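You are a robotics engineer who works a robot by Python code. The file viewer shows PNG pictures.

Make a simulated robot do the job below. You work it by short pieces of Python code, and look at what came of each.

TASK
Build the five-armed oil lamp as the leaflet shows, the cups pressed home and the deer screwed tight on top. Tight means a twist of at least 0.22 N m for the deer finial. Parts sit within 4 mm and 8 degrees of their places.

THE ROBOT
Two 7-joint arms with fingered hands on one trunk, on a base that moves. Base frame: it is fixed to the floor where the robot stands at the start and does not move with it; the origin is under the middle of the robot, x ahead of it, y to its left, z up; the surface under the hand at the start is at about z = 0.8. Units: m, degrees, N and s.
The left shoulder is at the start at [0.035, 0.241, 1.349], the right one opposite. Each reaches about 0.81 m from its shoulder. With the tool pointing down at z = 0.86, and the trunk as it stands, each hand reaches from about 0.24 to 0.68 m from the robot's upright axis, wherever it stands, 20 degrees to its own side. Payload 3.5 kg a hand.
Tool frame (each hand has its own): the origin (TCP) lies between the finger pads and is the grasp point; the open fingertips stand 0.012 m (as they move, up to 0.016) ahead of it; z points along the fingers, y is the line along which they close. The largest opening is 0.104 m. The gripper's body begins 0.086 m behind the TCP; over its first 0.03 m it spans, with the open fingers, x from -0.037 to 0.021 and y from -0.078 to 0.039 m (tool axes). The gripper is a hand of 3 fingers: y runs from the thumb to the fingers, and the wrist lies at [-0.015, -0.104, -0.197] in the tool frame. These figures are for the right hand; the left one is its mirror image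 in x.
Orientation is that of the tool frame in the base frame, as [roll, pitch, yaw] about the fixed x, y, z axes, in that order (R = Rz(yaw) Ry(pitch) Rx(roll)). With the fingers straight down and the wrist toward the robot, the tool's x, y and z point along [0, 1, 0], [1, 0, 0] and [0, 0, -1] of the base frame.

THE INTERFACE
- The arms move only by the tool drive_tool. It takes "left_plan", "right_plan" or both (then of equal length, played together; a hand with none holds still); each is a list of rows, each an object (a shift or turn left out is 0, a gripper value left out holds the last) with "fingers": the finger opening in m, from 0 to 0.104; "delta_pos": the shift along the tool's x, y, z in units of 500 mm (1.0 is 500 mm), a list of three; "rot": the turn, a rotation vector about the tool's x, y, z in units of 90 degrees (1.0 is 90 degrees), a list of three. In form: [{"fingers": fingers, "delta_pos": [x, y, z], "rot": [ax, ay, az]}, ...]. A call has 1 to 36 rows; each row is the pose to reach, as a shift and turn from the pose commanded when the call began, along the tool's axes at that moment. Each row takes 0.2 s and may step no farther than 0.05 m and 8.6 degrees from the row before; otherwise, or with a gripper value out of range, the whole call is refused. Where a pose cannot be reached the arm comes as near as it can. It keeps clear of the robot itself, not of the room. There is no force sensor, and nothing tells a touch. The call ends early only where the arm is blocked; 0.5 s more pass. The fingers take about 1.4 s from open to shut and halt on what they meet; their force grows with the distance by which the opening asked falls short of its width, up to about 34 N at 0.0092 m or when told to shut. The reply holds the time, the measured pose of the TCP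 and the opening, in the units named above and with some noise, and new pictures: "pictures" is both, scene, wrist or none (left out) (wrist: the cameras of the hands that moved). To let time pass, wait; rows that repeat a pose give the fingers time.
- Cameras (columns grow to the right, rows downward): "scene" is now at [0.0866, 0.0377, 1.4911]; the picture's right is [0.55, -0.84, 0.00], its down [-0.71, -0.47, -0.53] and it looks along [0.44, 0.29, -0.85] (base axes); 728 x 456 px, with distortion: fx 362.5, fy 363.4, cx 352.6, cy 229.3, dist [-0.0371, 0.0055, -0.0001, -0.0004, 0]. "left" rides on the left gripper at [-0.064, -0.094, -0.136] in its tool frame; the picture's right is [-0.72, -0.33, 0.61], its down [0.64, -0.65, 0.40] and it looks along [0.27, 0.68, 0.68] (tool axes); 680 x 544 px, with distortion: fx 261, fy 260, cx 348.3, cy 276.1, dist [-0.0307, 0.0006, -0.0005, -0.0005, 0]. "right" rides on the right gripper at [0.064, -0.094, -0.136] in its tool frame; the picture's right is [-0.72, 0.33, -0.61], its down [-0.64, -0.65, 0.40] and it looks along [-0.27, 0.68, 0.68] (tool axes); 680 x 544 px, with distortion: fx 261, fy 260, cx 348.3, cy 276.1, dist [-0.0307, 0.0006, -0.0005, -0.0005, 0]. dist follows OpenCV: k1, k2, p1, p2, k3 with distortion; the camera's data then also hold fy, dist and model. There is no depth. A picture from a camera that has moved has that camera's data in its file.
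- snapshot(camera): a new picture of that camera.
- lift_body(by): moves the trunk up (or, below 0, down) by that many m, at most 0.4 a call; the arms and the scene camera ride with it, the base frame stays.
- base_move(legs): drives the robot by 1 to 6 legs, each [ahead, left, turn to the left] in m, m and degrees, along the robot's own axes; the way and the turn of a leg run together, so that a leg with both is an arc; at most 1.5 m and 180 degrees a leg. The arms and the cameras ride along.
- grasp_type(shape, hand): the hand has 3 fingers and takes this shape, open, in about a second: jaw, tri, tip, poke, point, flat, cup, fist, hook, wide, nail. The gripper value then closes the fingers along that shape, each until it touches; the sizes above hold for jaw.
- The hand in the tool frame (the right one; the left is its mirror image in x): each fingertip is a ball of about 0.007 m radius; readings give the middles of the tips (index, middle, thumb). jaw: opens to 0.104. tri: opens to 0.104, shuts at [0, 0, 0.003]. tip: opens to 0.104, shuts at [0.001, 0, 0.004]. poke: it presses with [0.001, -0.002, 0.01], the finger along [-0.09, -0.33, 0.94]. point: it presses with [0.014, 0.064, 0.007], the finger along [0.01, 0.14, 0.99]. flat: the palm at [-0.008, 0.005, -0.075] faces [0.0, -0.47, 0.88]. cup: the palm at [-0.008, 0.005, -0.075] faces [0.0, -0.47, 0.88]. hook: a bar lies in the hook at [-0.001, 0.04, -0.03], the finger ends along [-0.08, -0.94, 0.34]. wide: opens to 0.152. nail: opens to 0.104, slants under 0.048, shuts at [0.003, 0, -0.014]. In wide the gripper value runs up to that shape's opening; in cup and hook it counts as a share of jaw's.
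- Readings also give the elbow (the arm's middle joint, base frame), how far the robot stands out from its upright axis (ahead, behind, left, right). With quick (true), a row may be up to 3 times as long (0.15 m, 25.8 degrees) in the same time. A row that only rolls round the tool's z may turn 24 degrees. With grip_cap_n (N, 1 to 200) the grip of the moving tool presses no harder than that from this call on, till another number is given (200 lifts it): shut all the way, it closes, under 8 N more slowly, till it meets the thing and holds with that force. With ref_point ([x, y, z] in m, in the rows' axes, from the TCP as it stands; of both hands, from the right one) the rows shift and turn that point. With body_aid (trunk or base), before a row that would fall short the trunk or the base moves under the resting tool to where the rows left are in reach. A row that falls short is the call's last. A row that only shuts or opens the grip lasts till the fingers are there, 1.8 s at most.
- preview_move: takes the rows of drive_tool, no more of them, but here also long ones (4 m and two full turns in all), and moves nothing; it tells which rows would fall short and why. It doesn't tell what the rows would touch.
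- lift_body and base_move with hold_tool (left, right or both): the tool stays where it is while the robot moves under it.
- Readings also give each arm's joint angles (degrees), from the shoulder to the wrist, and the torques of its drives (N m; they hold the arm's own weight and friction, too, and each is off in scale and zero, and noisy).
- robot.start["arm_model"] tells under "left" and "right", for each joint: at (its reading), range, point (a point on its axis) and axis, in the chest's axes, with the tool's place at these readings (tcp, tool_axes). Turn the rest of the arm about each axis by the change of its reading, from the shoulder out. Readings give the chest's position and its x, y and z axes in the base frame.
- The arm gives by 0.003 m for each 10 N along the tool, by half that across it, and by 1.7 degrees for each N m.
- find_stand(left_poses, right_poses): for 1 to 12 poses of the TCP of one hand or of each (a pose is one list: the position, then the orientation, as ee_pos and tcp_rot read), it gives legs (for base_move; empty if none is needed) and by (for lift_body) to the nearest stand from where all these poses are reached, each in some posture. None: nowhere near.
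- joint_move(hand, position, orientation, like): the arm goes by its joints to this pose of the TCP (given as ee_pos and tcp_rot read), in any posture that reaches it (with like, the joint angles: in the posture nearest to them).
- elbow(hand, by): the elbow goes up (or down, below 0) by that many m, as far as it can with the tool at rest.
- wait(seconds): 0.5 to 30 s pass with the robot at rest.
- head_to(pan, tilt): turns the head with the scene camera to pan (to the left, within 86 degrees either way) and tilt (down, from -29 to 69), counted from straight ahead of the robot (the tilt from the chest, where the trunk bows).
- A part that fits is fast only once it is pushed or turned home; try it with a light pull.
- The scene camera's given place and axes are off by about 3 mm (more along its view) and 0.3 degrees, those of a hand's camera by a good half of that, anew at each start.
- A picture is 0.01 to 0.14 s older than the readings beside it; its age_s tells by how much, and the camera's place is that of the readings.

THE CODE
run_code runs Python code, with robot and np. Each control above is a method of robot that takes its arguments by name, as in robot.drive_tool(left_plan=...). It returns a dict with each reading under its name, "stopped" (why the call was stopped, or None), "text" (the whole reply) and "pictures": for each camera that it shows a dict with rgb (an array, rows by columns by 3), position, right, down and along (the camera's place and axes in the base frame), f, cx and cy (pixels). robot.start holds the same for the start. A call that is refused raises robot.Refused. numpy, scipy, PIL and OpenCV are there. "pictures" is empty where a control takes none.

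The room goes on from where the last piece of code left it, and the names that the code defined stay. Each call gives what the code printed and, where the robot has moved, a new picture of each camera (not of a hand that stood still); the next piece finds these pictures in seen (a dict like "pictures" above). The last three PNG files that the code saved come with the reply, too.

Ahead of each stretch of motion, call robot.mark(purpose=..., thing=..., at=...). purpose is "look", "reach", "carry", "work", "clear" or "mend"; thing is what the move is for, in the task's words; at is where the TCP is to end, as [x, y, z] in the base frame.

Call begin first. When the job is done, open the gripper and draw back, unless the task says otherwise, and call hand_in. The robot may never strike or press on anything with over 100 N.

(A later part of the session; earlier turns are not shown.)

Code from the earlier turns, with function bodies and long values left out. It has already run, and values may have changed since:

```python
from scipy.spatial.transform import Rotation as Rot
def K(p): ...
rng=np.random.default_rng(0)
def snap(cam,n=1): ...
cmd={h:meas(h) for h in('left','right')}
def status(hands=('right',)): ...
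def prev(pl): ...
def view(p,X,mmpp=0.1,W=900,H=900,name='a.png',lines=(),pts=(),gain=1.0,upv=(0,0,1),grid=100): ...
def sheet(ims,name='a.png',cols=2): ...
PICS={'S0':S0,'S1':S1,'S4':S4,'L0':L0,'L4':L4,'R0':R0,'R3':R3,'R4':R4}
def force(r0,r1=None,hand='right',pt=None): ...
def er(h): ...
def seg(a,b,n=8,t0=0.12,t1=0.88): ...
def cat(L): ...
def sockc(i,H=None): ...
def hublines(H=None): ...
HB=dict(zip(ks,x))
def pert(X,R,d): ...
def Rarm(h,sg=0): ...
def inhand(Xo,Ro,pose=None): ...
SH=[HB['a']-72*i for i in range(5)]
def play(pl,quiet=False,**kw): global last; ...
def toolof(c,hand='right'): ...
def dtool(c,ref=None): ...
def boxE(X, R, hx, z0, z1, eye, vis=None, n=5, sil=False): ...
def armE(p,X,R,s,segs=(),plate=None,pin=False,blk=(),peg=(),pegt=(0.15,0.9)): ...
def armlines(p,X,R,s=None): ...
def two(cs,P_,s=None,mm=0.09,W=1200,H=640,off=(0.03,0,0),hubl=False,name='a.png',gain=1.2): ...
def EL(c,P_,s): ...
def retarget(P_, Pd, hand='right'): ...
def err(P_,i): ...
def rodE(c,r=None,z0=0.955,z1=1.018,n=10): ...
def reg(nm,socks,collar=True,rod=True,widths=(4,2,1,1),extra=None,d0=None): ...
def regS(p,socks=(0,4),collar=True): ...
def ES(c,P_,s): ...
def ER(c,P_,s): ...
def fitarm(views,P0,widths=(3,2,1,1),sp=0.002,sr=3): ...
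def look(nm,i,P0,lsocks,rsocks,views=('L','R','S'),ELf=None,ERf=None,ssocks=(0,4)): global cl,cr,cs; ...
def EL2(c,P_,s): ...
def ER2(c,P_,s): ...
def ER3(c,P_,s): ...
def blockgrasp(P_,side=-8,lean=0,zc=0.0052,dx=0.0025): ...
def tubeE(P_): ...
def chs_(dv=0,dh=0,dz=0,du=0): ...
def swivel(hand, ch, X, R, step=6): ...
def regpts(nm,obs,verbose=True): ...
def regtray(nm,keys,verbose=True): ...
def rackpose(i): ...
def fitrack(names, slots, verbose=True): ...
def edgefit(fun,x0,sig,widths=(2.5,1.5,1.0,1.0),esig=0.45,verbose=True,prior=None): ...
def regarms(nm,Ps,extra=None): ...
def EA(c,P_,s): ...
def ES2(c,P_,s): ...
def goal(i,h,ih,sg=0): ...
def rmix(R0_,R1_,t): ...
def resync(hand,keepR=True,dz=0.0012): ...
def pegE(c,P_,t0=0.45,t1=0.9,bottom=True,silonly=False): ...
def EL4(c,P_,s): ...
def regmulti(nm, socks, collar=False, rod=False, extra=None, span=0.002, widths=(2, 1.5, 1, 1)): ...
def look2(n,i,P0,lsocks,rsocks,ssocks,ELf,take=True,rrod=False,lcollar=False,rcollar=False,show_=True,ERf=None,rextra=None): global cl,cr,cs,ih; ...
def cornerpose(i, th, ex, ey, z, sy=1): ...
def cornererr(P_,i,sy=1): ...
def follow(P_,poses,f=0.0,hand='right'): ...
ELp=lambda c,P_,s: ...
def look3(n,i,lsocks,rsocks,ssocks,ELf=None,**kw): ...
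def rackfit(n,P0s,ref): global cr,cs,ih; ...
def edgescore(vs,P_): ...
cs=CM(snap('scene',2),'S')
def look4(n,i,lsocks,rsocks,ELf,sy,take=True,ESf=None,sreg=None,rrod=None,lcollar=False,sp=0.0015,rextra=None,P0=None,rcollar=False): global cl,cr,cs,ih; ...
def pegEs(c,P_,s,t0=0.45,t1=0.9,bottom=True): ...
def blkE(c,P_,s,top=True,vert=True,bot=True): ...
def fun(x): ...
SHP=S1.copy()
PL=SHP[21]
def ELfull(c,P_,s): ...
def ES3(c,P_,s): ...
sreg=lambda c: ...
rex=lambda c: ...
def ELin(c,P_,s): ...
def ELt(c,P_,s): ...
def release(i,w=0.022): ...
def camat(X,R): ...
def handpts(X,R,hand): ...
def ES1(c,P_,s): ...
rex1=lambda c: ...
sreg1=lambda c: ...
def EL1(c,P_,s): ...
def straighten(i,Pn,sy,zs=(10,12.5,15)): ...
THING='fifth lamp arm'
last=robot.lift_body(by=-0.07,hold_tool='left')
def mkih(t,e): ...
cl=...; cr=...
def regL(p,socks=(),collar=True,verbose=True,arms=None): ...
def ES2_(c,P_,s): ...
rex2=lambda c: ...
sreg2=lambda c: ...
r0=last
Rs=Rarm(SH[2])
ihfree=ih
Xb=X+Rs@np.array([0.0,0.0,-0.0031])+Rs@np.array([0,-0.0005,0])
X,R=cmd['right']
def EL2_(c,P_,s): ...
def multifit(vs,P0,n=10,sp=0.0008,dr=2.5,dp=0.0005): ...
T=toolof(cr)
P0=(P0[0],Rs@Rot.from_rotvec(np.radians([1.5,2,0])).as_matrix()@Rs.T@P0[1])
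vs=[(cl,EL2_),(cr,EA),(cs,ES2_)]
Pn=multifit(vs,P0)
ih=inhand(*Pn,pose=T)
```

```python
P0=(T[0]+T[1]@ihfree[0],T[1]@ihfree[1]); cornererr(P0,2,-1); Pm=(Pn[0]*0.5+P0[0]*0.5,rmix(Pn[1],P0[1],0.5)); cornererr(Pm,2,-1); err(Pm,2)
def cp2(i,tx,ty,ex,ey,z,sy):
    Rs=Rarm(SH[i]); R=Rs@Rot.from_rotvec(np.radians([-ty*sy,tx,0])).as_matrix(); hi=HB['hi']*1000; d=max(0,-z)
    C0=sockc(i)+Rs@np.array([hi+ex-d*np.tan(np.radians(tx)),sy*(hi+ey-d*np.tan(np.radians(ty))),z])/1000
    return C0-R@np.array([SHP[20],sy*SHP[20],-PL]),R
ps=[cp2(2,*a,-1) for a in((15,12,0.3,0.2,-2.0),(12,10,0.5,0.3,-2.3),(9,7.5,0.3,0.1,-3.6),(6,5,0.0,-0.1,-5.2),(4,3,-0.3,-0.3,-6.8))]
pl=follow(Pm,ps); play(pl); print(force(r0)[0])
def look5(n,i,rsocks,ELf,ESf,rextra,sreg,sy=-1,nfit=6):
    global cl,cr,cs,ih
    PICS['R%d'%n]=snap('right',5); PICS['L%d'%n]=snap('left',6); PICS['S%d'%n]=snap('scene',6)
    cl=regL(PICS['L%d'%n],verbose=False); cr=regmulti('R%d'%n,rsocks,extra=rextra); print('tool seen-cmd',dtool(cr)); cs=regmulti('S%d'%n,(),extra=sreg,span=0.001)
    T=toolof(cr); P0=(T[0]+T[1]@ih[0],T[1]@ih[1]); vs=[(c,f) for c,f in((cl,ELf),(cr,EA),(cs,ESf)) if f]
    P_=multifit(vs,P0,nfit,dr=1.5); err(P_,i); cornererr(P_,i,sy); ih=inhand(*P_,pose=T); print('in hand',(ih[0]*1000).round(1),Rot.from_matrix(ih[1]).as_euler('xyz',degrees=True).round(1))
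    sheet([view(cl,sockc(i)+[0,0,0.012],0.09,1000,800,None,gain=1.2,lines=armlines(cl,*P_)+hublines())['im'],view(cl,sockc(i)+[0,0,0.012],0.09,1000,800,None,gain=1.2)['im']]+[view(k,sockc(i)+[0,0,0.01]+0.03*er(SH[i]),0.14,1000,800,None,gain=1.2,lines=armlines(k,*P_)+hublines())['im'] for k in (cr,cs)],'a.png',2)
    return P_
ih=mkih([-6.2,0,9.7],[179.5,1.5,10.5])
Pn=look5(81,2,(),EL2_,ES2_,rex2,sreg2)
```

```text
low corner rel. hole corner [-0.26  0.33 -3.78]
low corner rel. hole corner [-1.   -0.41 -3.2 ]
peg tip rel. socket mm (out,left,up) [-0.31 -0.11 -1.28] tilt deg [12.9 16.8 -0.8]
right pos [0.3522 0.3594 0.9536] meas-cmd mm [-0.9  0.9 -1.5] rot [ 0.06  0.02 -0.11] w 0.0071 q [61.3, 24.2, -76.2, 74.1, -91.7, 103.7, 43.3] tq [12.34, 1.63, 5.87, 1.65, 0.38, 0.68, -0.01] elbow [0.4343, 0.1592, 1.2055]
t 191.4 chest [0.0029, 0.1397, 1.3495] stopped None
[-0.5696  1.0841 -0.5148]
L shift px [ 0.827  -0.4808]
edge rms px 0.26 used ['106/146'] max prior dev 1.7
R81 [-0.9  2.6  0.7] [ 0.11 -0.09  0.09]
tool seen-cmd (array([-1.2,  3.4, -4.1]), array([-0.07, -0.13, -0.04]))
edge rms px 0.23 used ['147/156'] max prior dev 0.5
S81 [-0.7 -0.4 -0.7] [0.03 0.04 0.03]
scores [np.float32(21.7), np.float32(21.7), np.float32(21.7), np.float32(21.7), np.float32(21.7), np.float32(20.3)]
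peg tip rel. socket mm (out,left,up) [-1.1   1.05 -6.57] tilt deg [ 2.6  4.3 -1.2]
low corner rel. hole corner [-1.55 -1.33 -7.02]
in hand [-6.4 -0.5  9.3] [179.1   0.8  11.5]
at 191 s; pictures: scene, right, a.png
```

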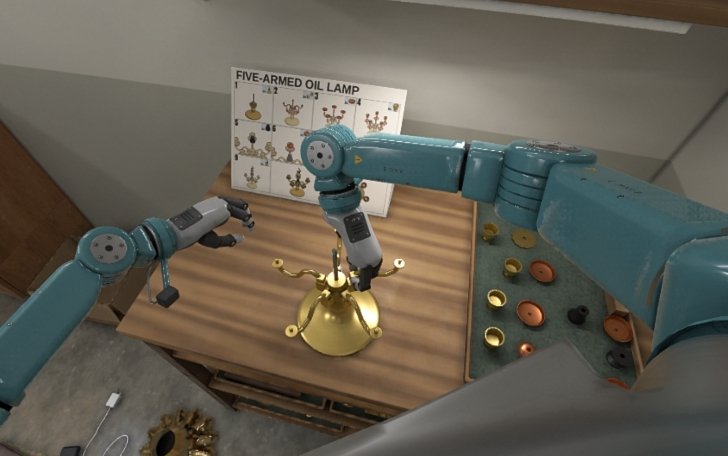

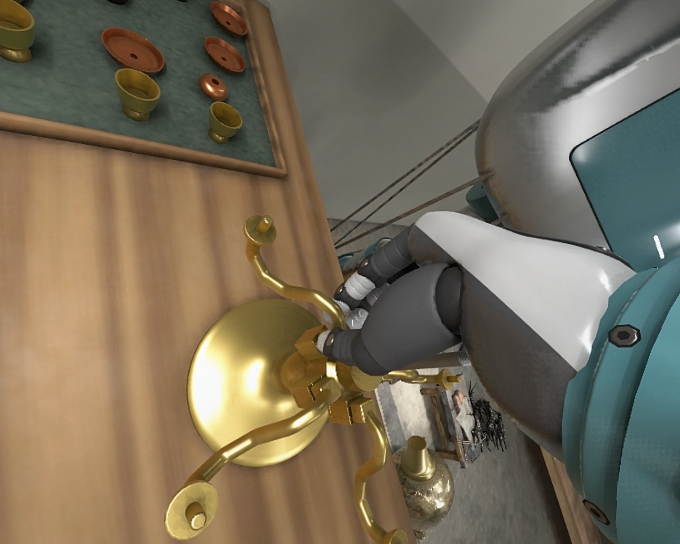

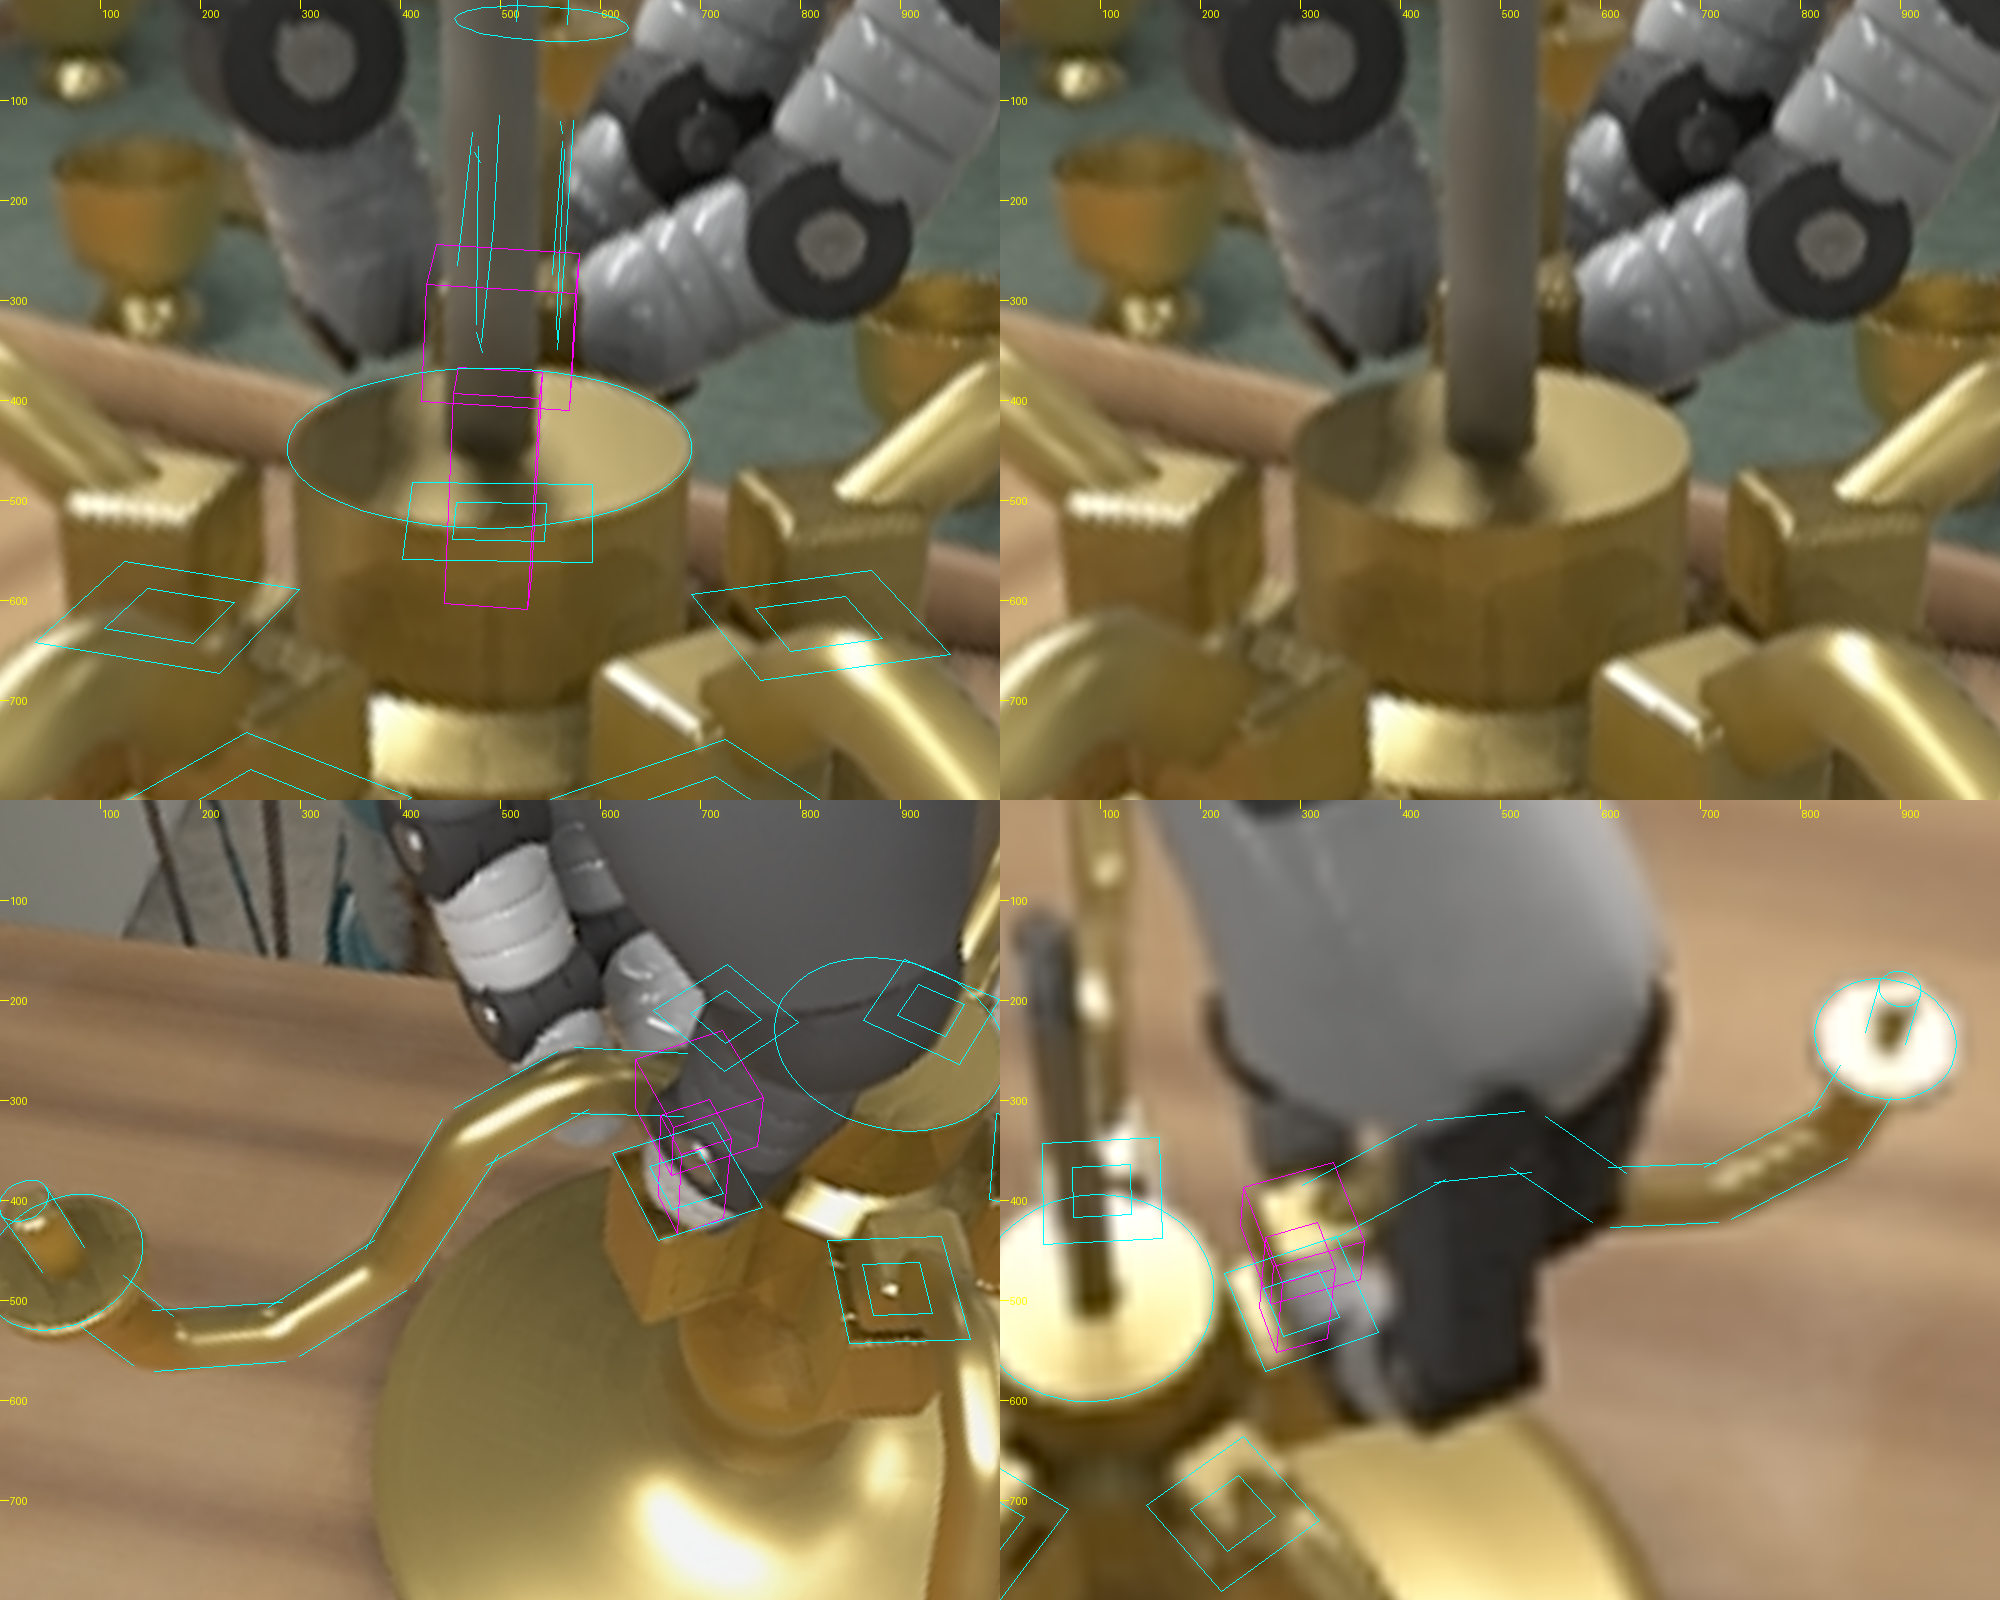

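```python
import inspect
err(Pn,2)
r0=last
ps=[(sockc(2)+[0,0,PL-z/1000],Rarm(SH[2],s)@Rot.from_rotvec([np.radians(rx),0,0]).as_matrix()) for z,s,rx in((9.5,3.2,1.5),(12.5,2.5,0.7),(15,2.2,0.3))]
for p in ps: err(p,2)
pl=follow(Pn,ps); prev(pl)
for X,R,f in pl['right']: print((X-cmd['right'][0])*1000, np.degrees(Rot.from_matrix(R@cmd['right'][1].T).as_rotvec()))
status()
sheet([view(cl,sockc(2)+[0,0,0.012],0.09,1000,800,None,gain=1.2,lines=armlines(cl,*Pn)+hublines())['im'],view(cl,sockc(2)+[0,0,0.012],0.09,1000,800,None,gain=1.2)['im']]+[view(k,sockc(2)+[0,0,0.01]+0.03*er(SH[2]),0.14,1000,800,None,gain=1.2,lines=armlines(k,*Pn)+hublines())['im'] for k in (cr,cs)],'a.png',2)
```

```text
peg tip rel. socket mm (out,left,up) [-1.1   1.05 -6.57] tilt deg [ 2.6  4.3 -1.2]
peg tip rel. socket mm (out,left,up) [-1.12  0.53 -9.46] tilt deg [ 1.5  3.2 -0. ]
peg tip rel. socket mm (out,left,up) [ -0.88   0.25 -12.48] tilt deg [ 0.7  2.5 -0. ]
peg tip rel. socket mm (out,left,up) [ -0.77   0.11 -14.98] tilt deg [ 0.3  2.2 -0. ]
3 rows; every row is in reach
right fingertips at the last pose, as now bent (base frame): [[0.354, 0.35, 0.942], [0.337, 0.356, 0.942], [0.357, 0.37, 0.943]]
[-0.2478  0.6336 -2.6403] [-1.4854 -0.1363  1.2035]
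[-0.2451  0.8819 -5.5032] [-2.5476 -0.1361  1.2445]
[-0.2355  0.999  -7.945 ] [-3.0459 -0.0983  1.2622]
right pos [0.3522 0.3594 0.9536] meas-cmd mm [-0.9  0.9 -1.5] rot [ 0.06  0.02 -0.11] w 0.0071 q [61.3, 24.2, -76.2, 74.1, -91.7, 103.7, 43.3] tq [12.34, 1.63, 5.87, 1.65, 0.38, 0.68, -0.01] elbow [0.4343, 0.1592, 1.2055]
t 191.4 chest [0.0029, 0.1397, 1.3495] stopped None
at 191 s; pictures: scene, a.png
```

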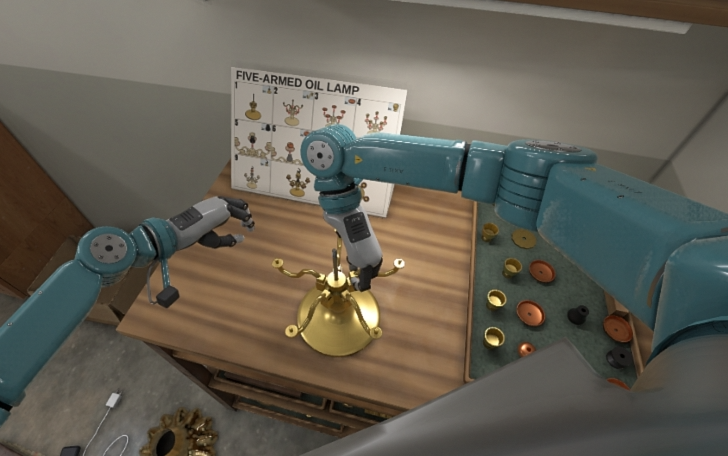

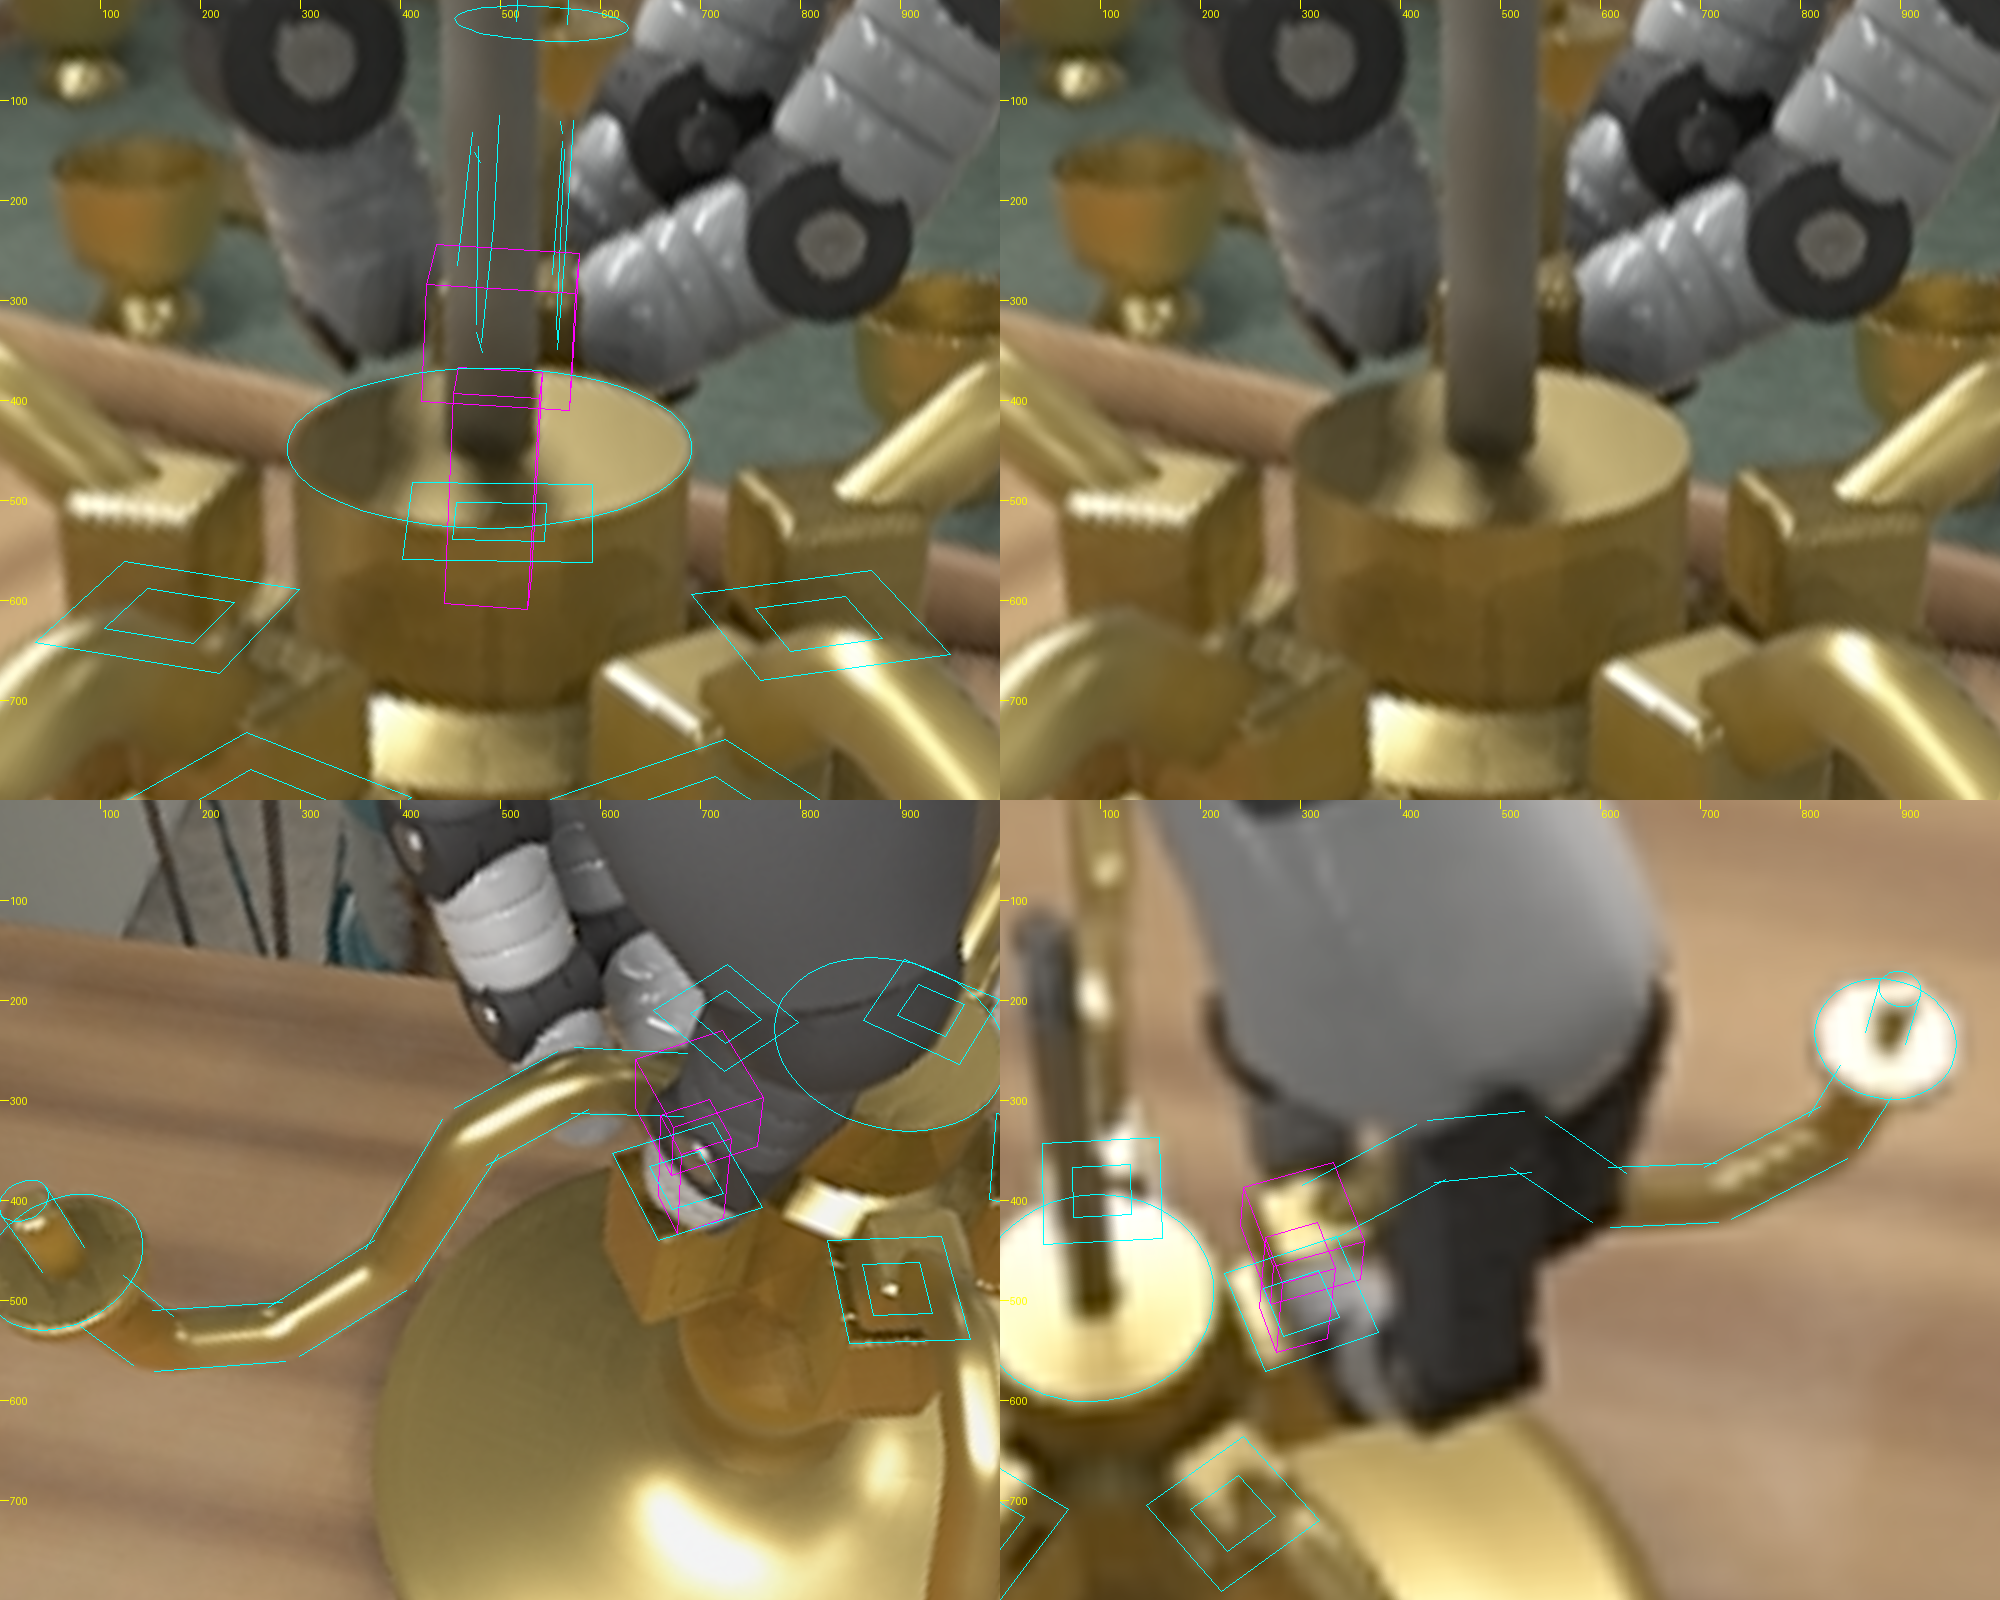

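```python
robot.mark(purpose='carry',thing=THING,at=pl['right'][-1][0].tolist())
r0=last
play(pl); print(force(r0))
Pn=look5(82,2,(),None,ES2_,rex2,sreg2)
```

```text
right pos [0.3525 0.3596 0.9455] meas-cmd mm [-0.3  0.1 -1.7] rot [ 0.32 -0.13 -0.22] w 0.0071 q [63.9, 21.6, -81.6, 68.9, -88.9, 103.2, 41.1] tq [11.85, 0.85, 4.88, 1.22, 0.39, 1.07, 0.01] elbow [0.4272, 0.1766, 1.2112]
t 192.3 chest [0.0028, 0.14, 1.3496] stopped None
(array([0.0116, 2.1054, 0.7848]), array([ 0.4907, -1.303 , -0.3079, -0.3075, -0.0167,  0.0285, -0.0335]))
L shift px [ 0.9564 -0.9541]
edge rms px 0.28 used ['105/146'] max prior dev 1.1
R82 [0.2 1.5 1.7] [ 0.09 -0.12  0.14]
tool seen-cmd (array([-1.1,  3. , -3.5]), array([ 0.2 , -0.3 , -0.06]))
edge rms px 0.23 used ['147/156'] max prior dev 0.4
S82 [-0.7 -0.4 -0.6] [0.02 0.04 0.04]
scores [np.float32(26.5), np.float32(26.4), np.float32(26.4), np.float32(26.3), np.float32(23.1), np.float32(22.9)]
peg tip rel. socket mm (out,left,up) [ -1.14  -0.3  -14.61] tilt deg [1.  2.9 0.6]
low corner rel. hole corner [ -1.47  -0.09 -14.87]
in hand [-6.8  0.2  9.7] [179.5   0.2  10.9]
at 192 s; pictures: scene, right, a.png
```

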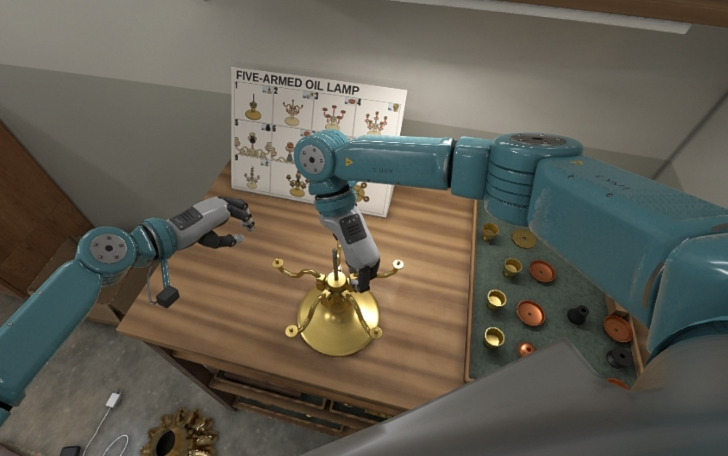

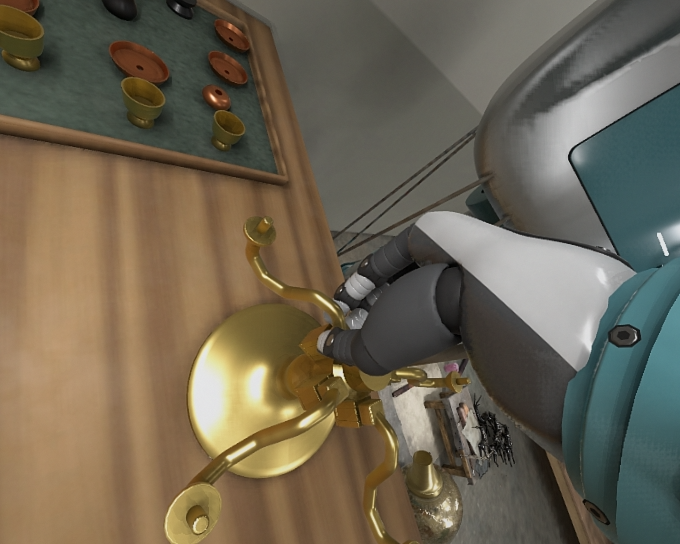

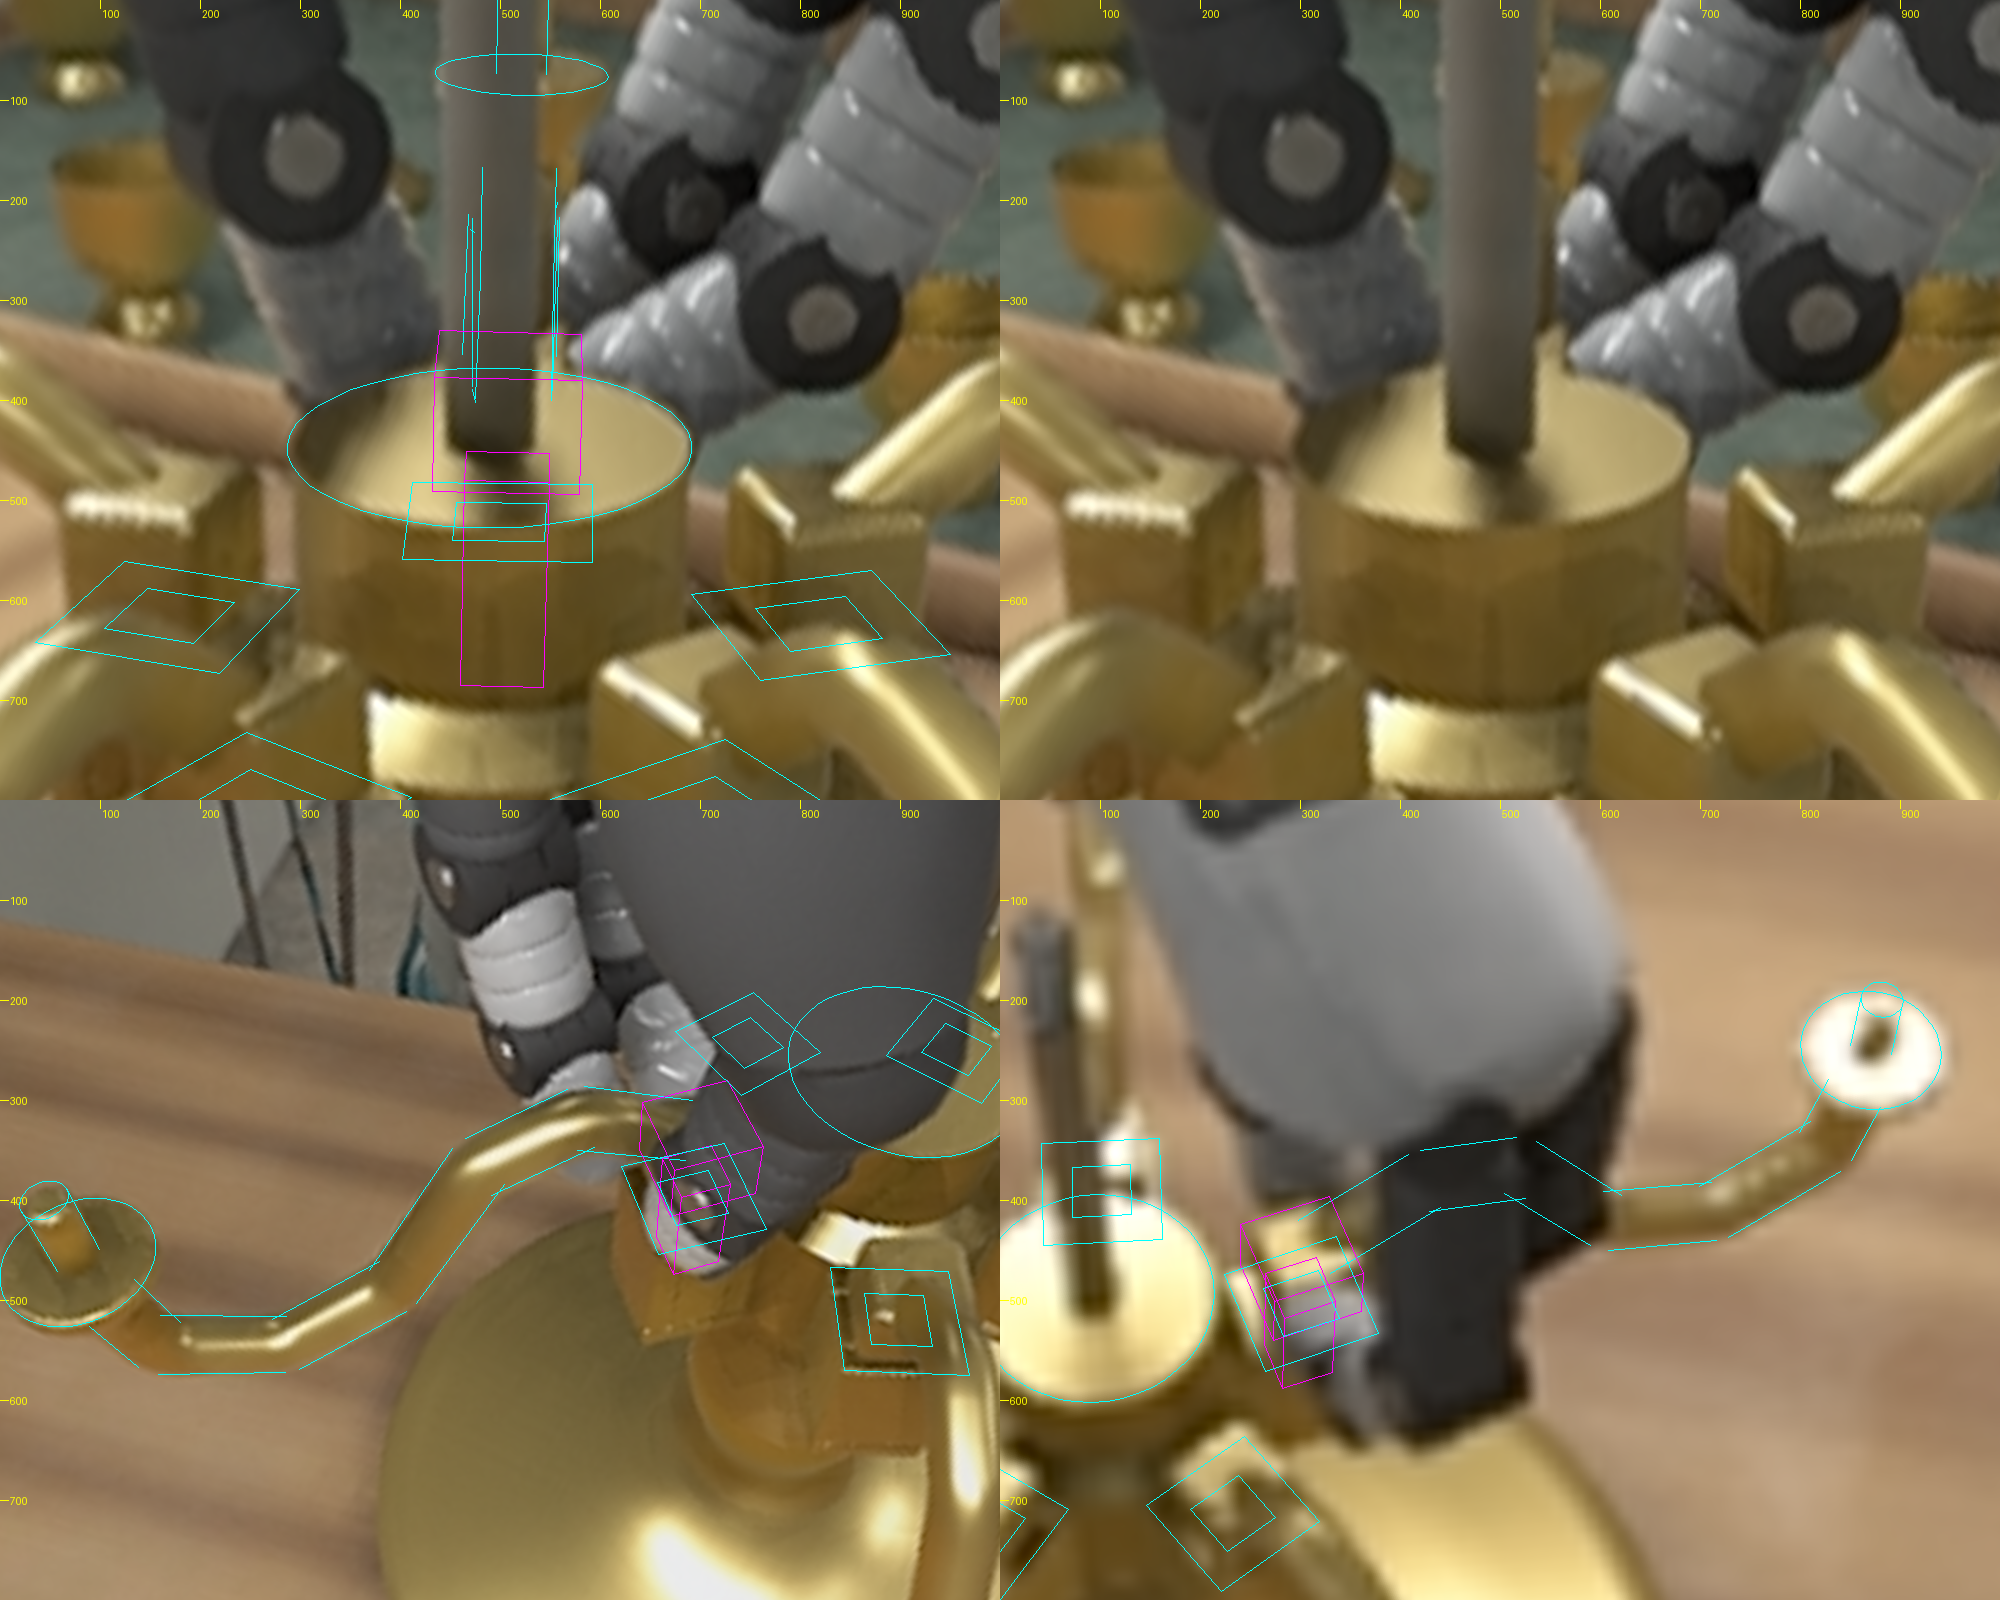

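```python
X,R=cmd['right']
pl={'right':[(X+[0,0,-d],R,0.0) for d in (0.003,0.0055,0.007)]}
robot.mark(purpose='work',thing=THING,at=pl['right'][-1][0].tolist())
r0=last
play(pl); print(force(r0))
Pn=look5(83,2,(),None,ES2_,rex2,sreg2)
```

```text
right pos [0.3526 0.3602 0.9415] meas-cmd mm [-0.2  0.7  1.3] rot [ 0.23 -0.08 -0.12] w 0.0072 q [63.6, 21.1, -81.8, 67.8, -89.3, 102.7, 40.5] tq [10.61, 0.43, 4.29, 0.74, 0.18, 0.47, -0.11] elbow [0.4287, 0.1782, 1.2121]
t 193.0 chest [0.0027, 0.1397, 1.3497] stopped None
(array([ 0.4528, -1.2613,  4.5214]), array([ 0.0898, -0.0906, -0.02  , -0.2413,  0.0011,  0.0159, -0.0423]))
L shift px [ 0.7882 -0.6158]
edge rms px 0.25 used ['101/146'] max prior dev 2.3
R83 [-0.6  2.3  3.5] [ 0.14 -0.15  0.12]
tool seen-cmd (array([-1.5,  3.6, -1.3]), array([ 0.14, -0.3 , -0.06]))
edge rms px 0.23 used ['147/156'] max prior dev 0.5
S83 [-0.7 -0.5 -0.5] [0.02 0.04 0.04]
scores [np.float32(26.8), np.float32(26.8), np.float32(26.8), np.float32(26.8), np.float32(24.3), np.float32(22.2)]
peg tip rel. socket mm (out,left,up) [ -0.46  -0.74 -19.65] tilt deg [0.  0.4 0.6]
low corner rel. hole corner [ -0.78   0.34 -19.68]
in hand [-6.4  0.6  9.9] [178.5   2.6  10.8]
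at 193 s; pictures: scene, right, a.png
```

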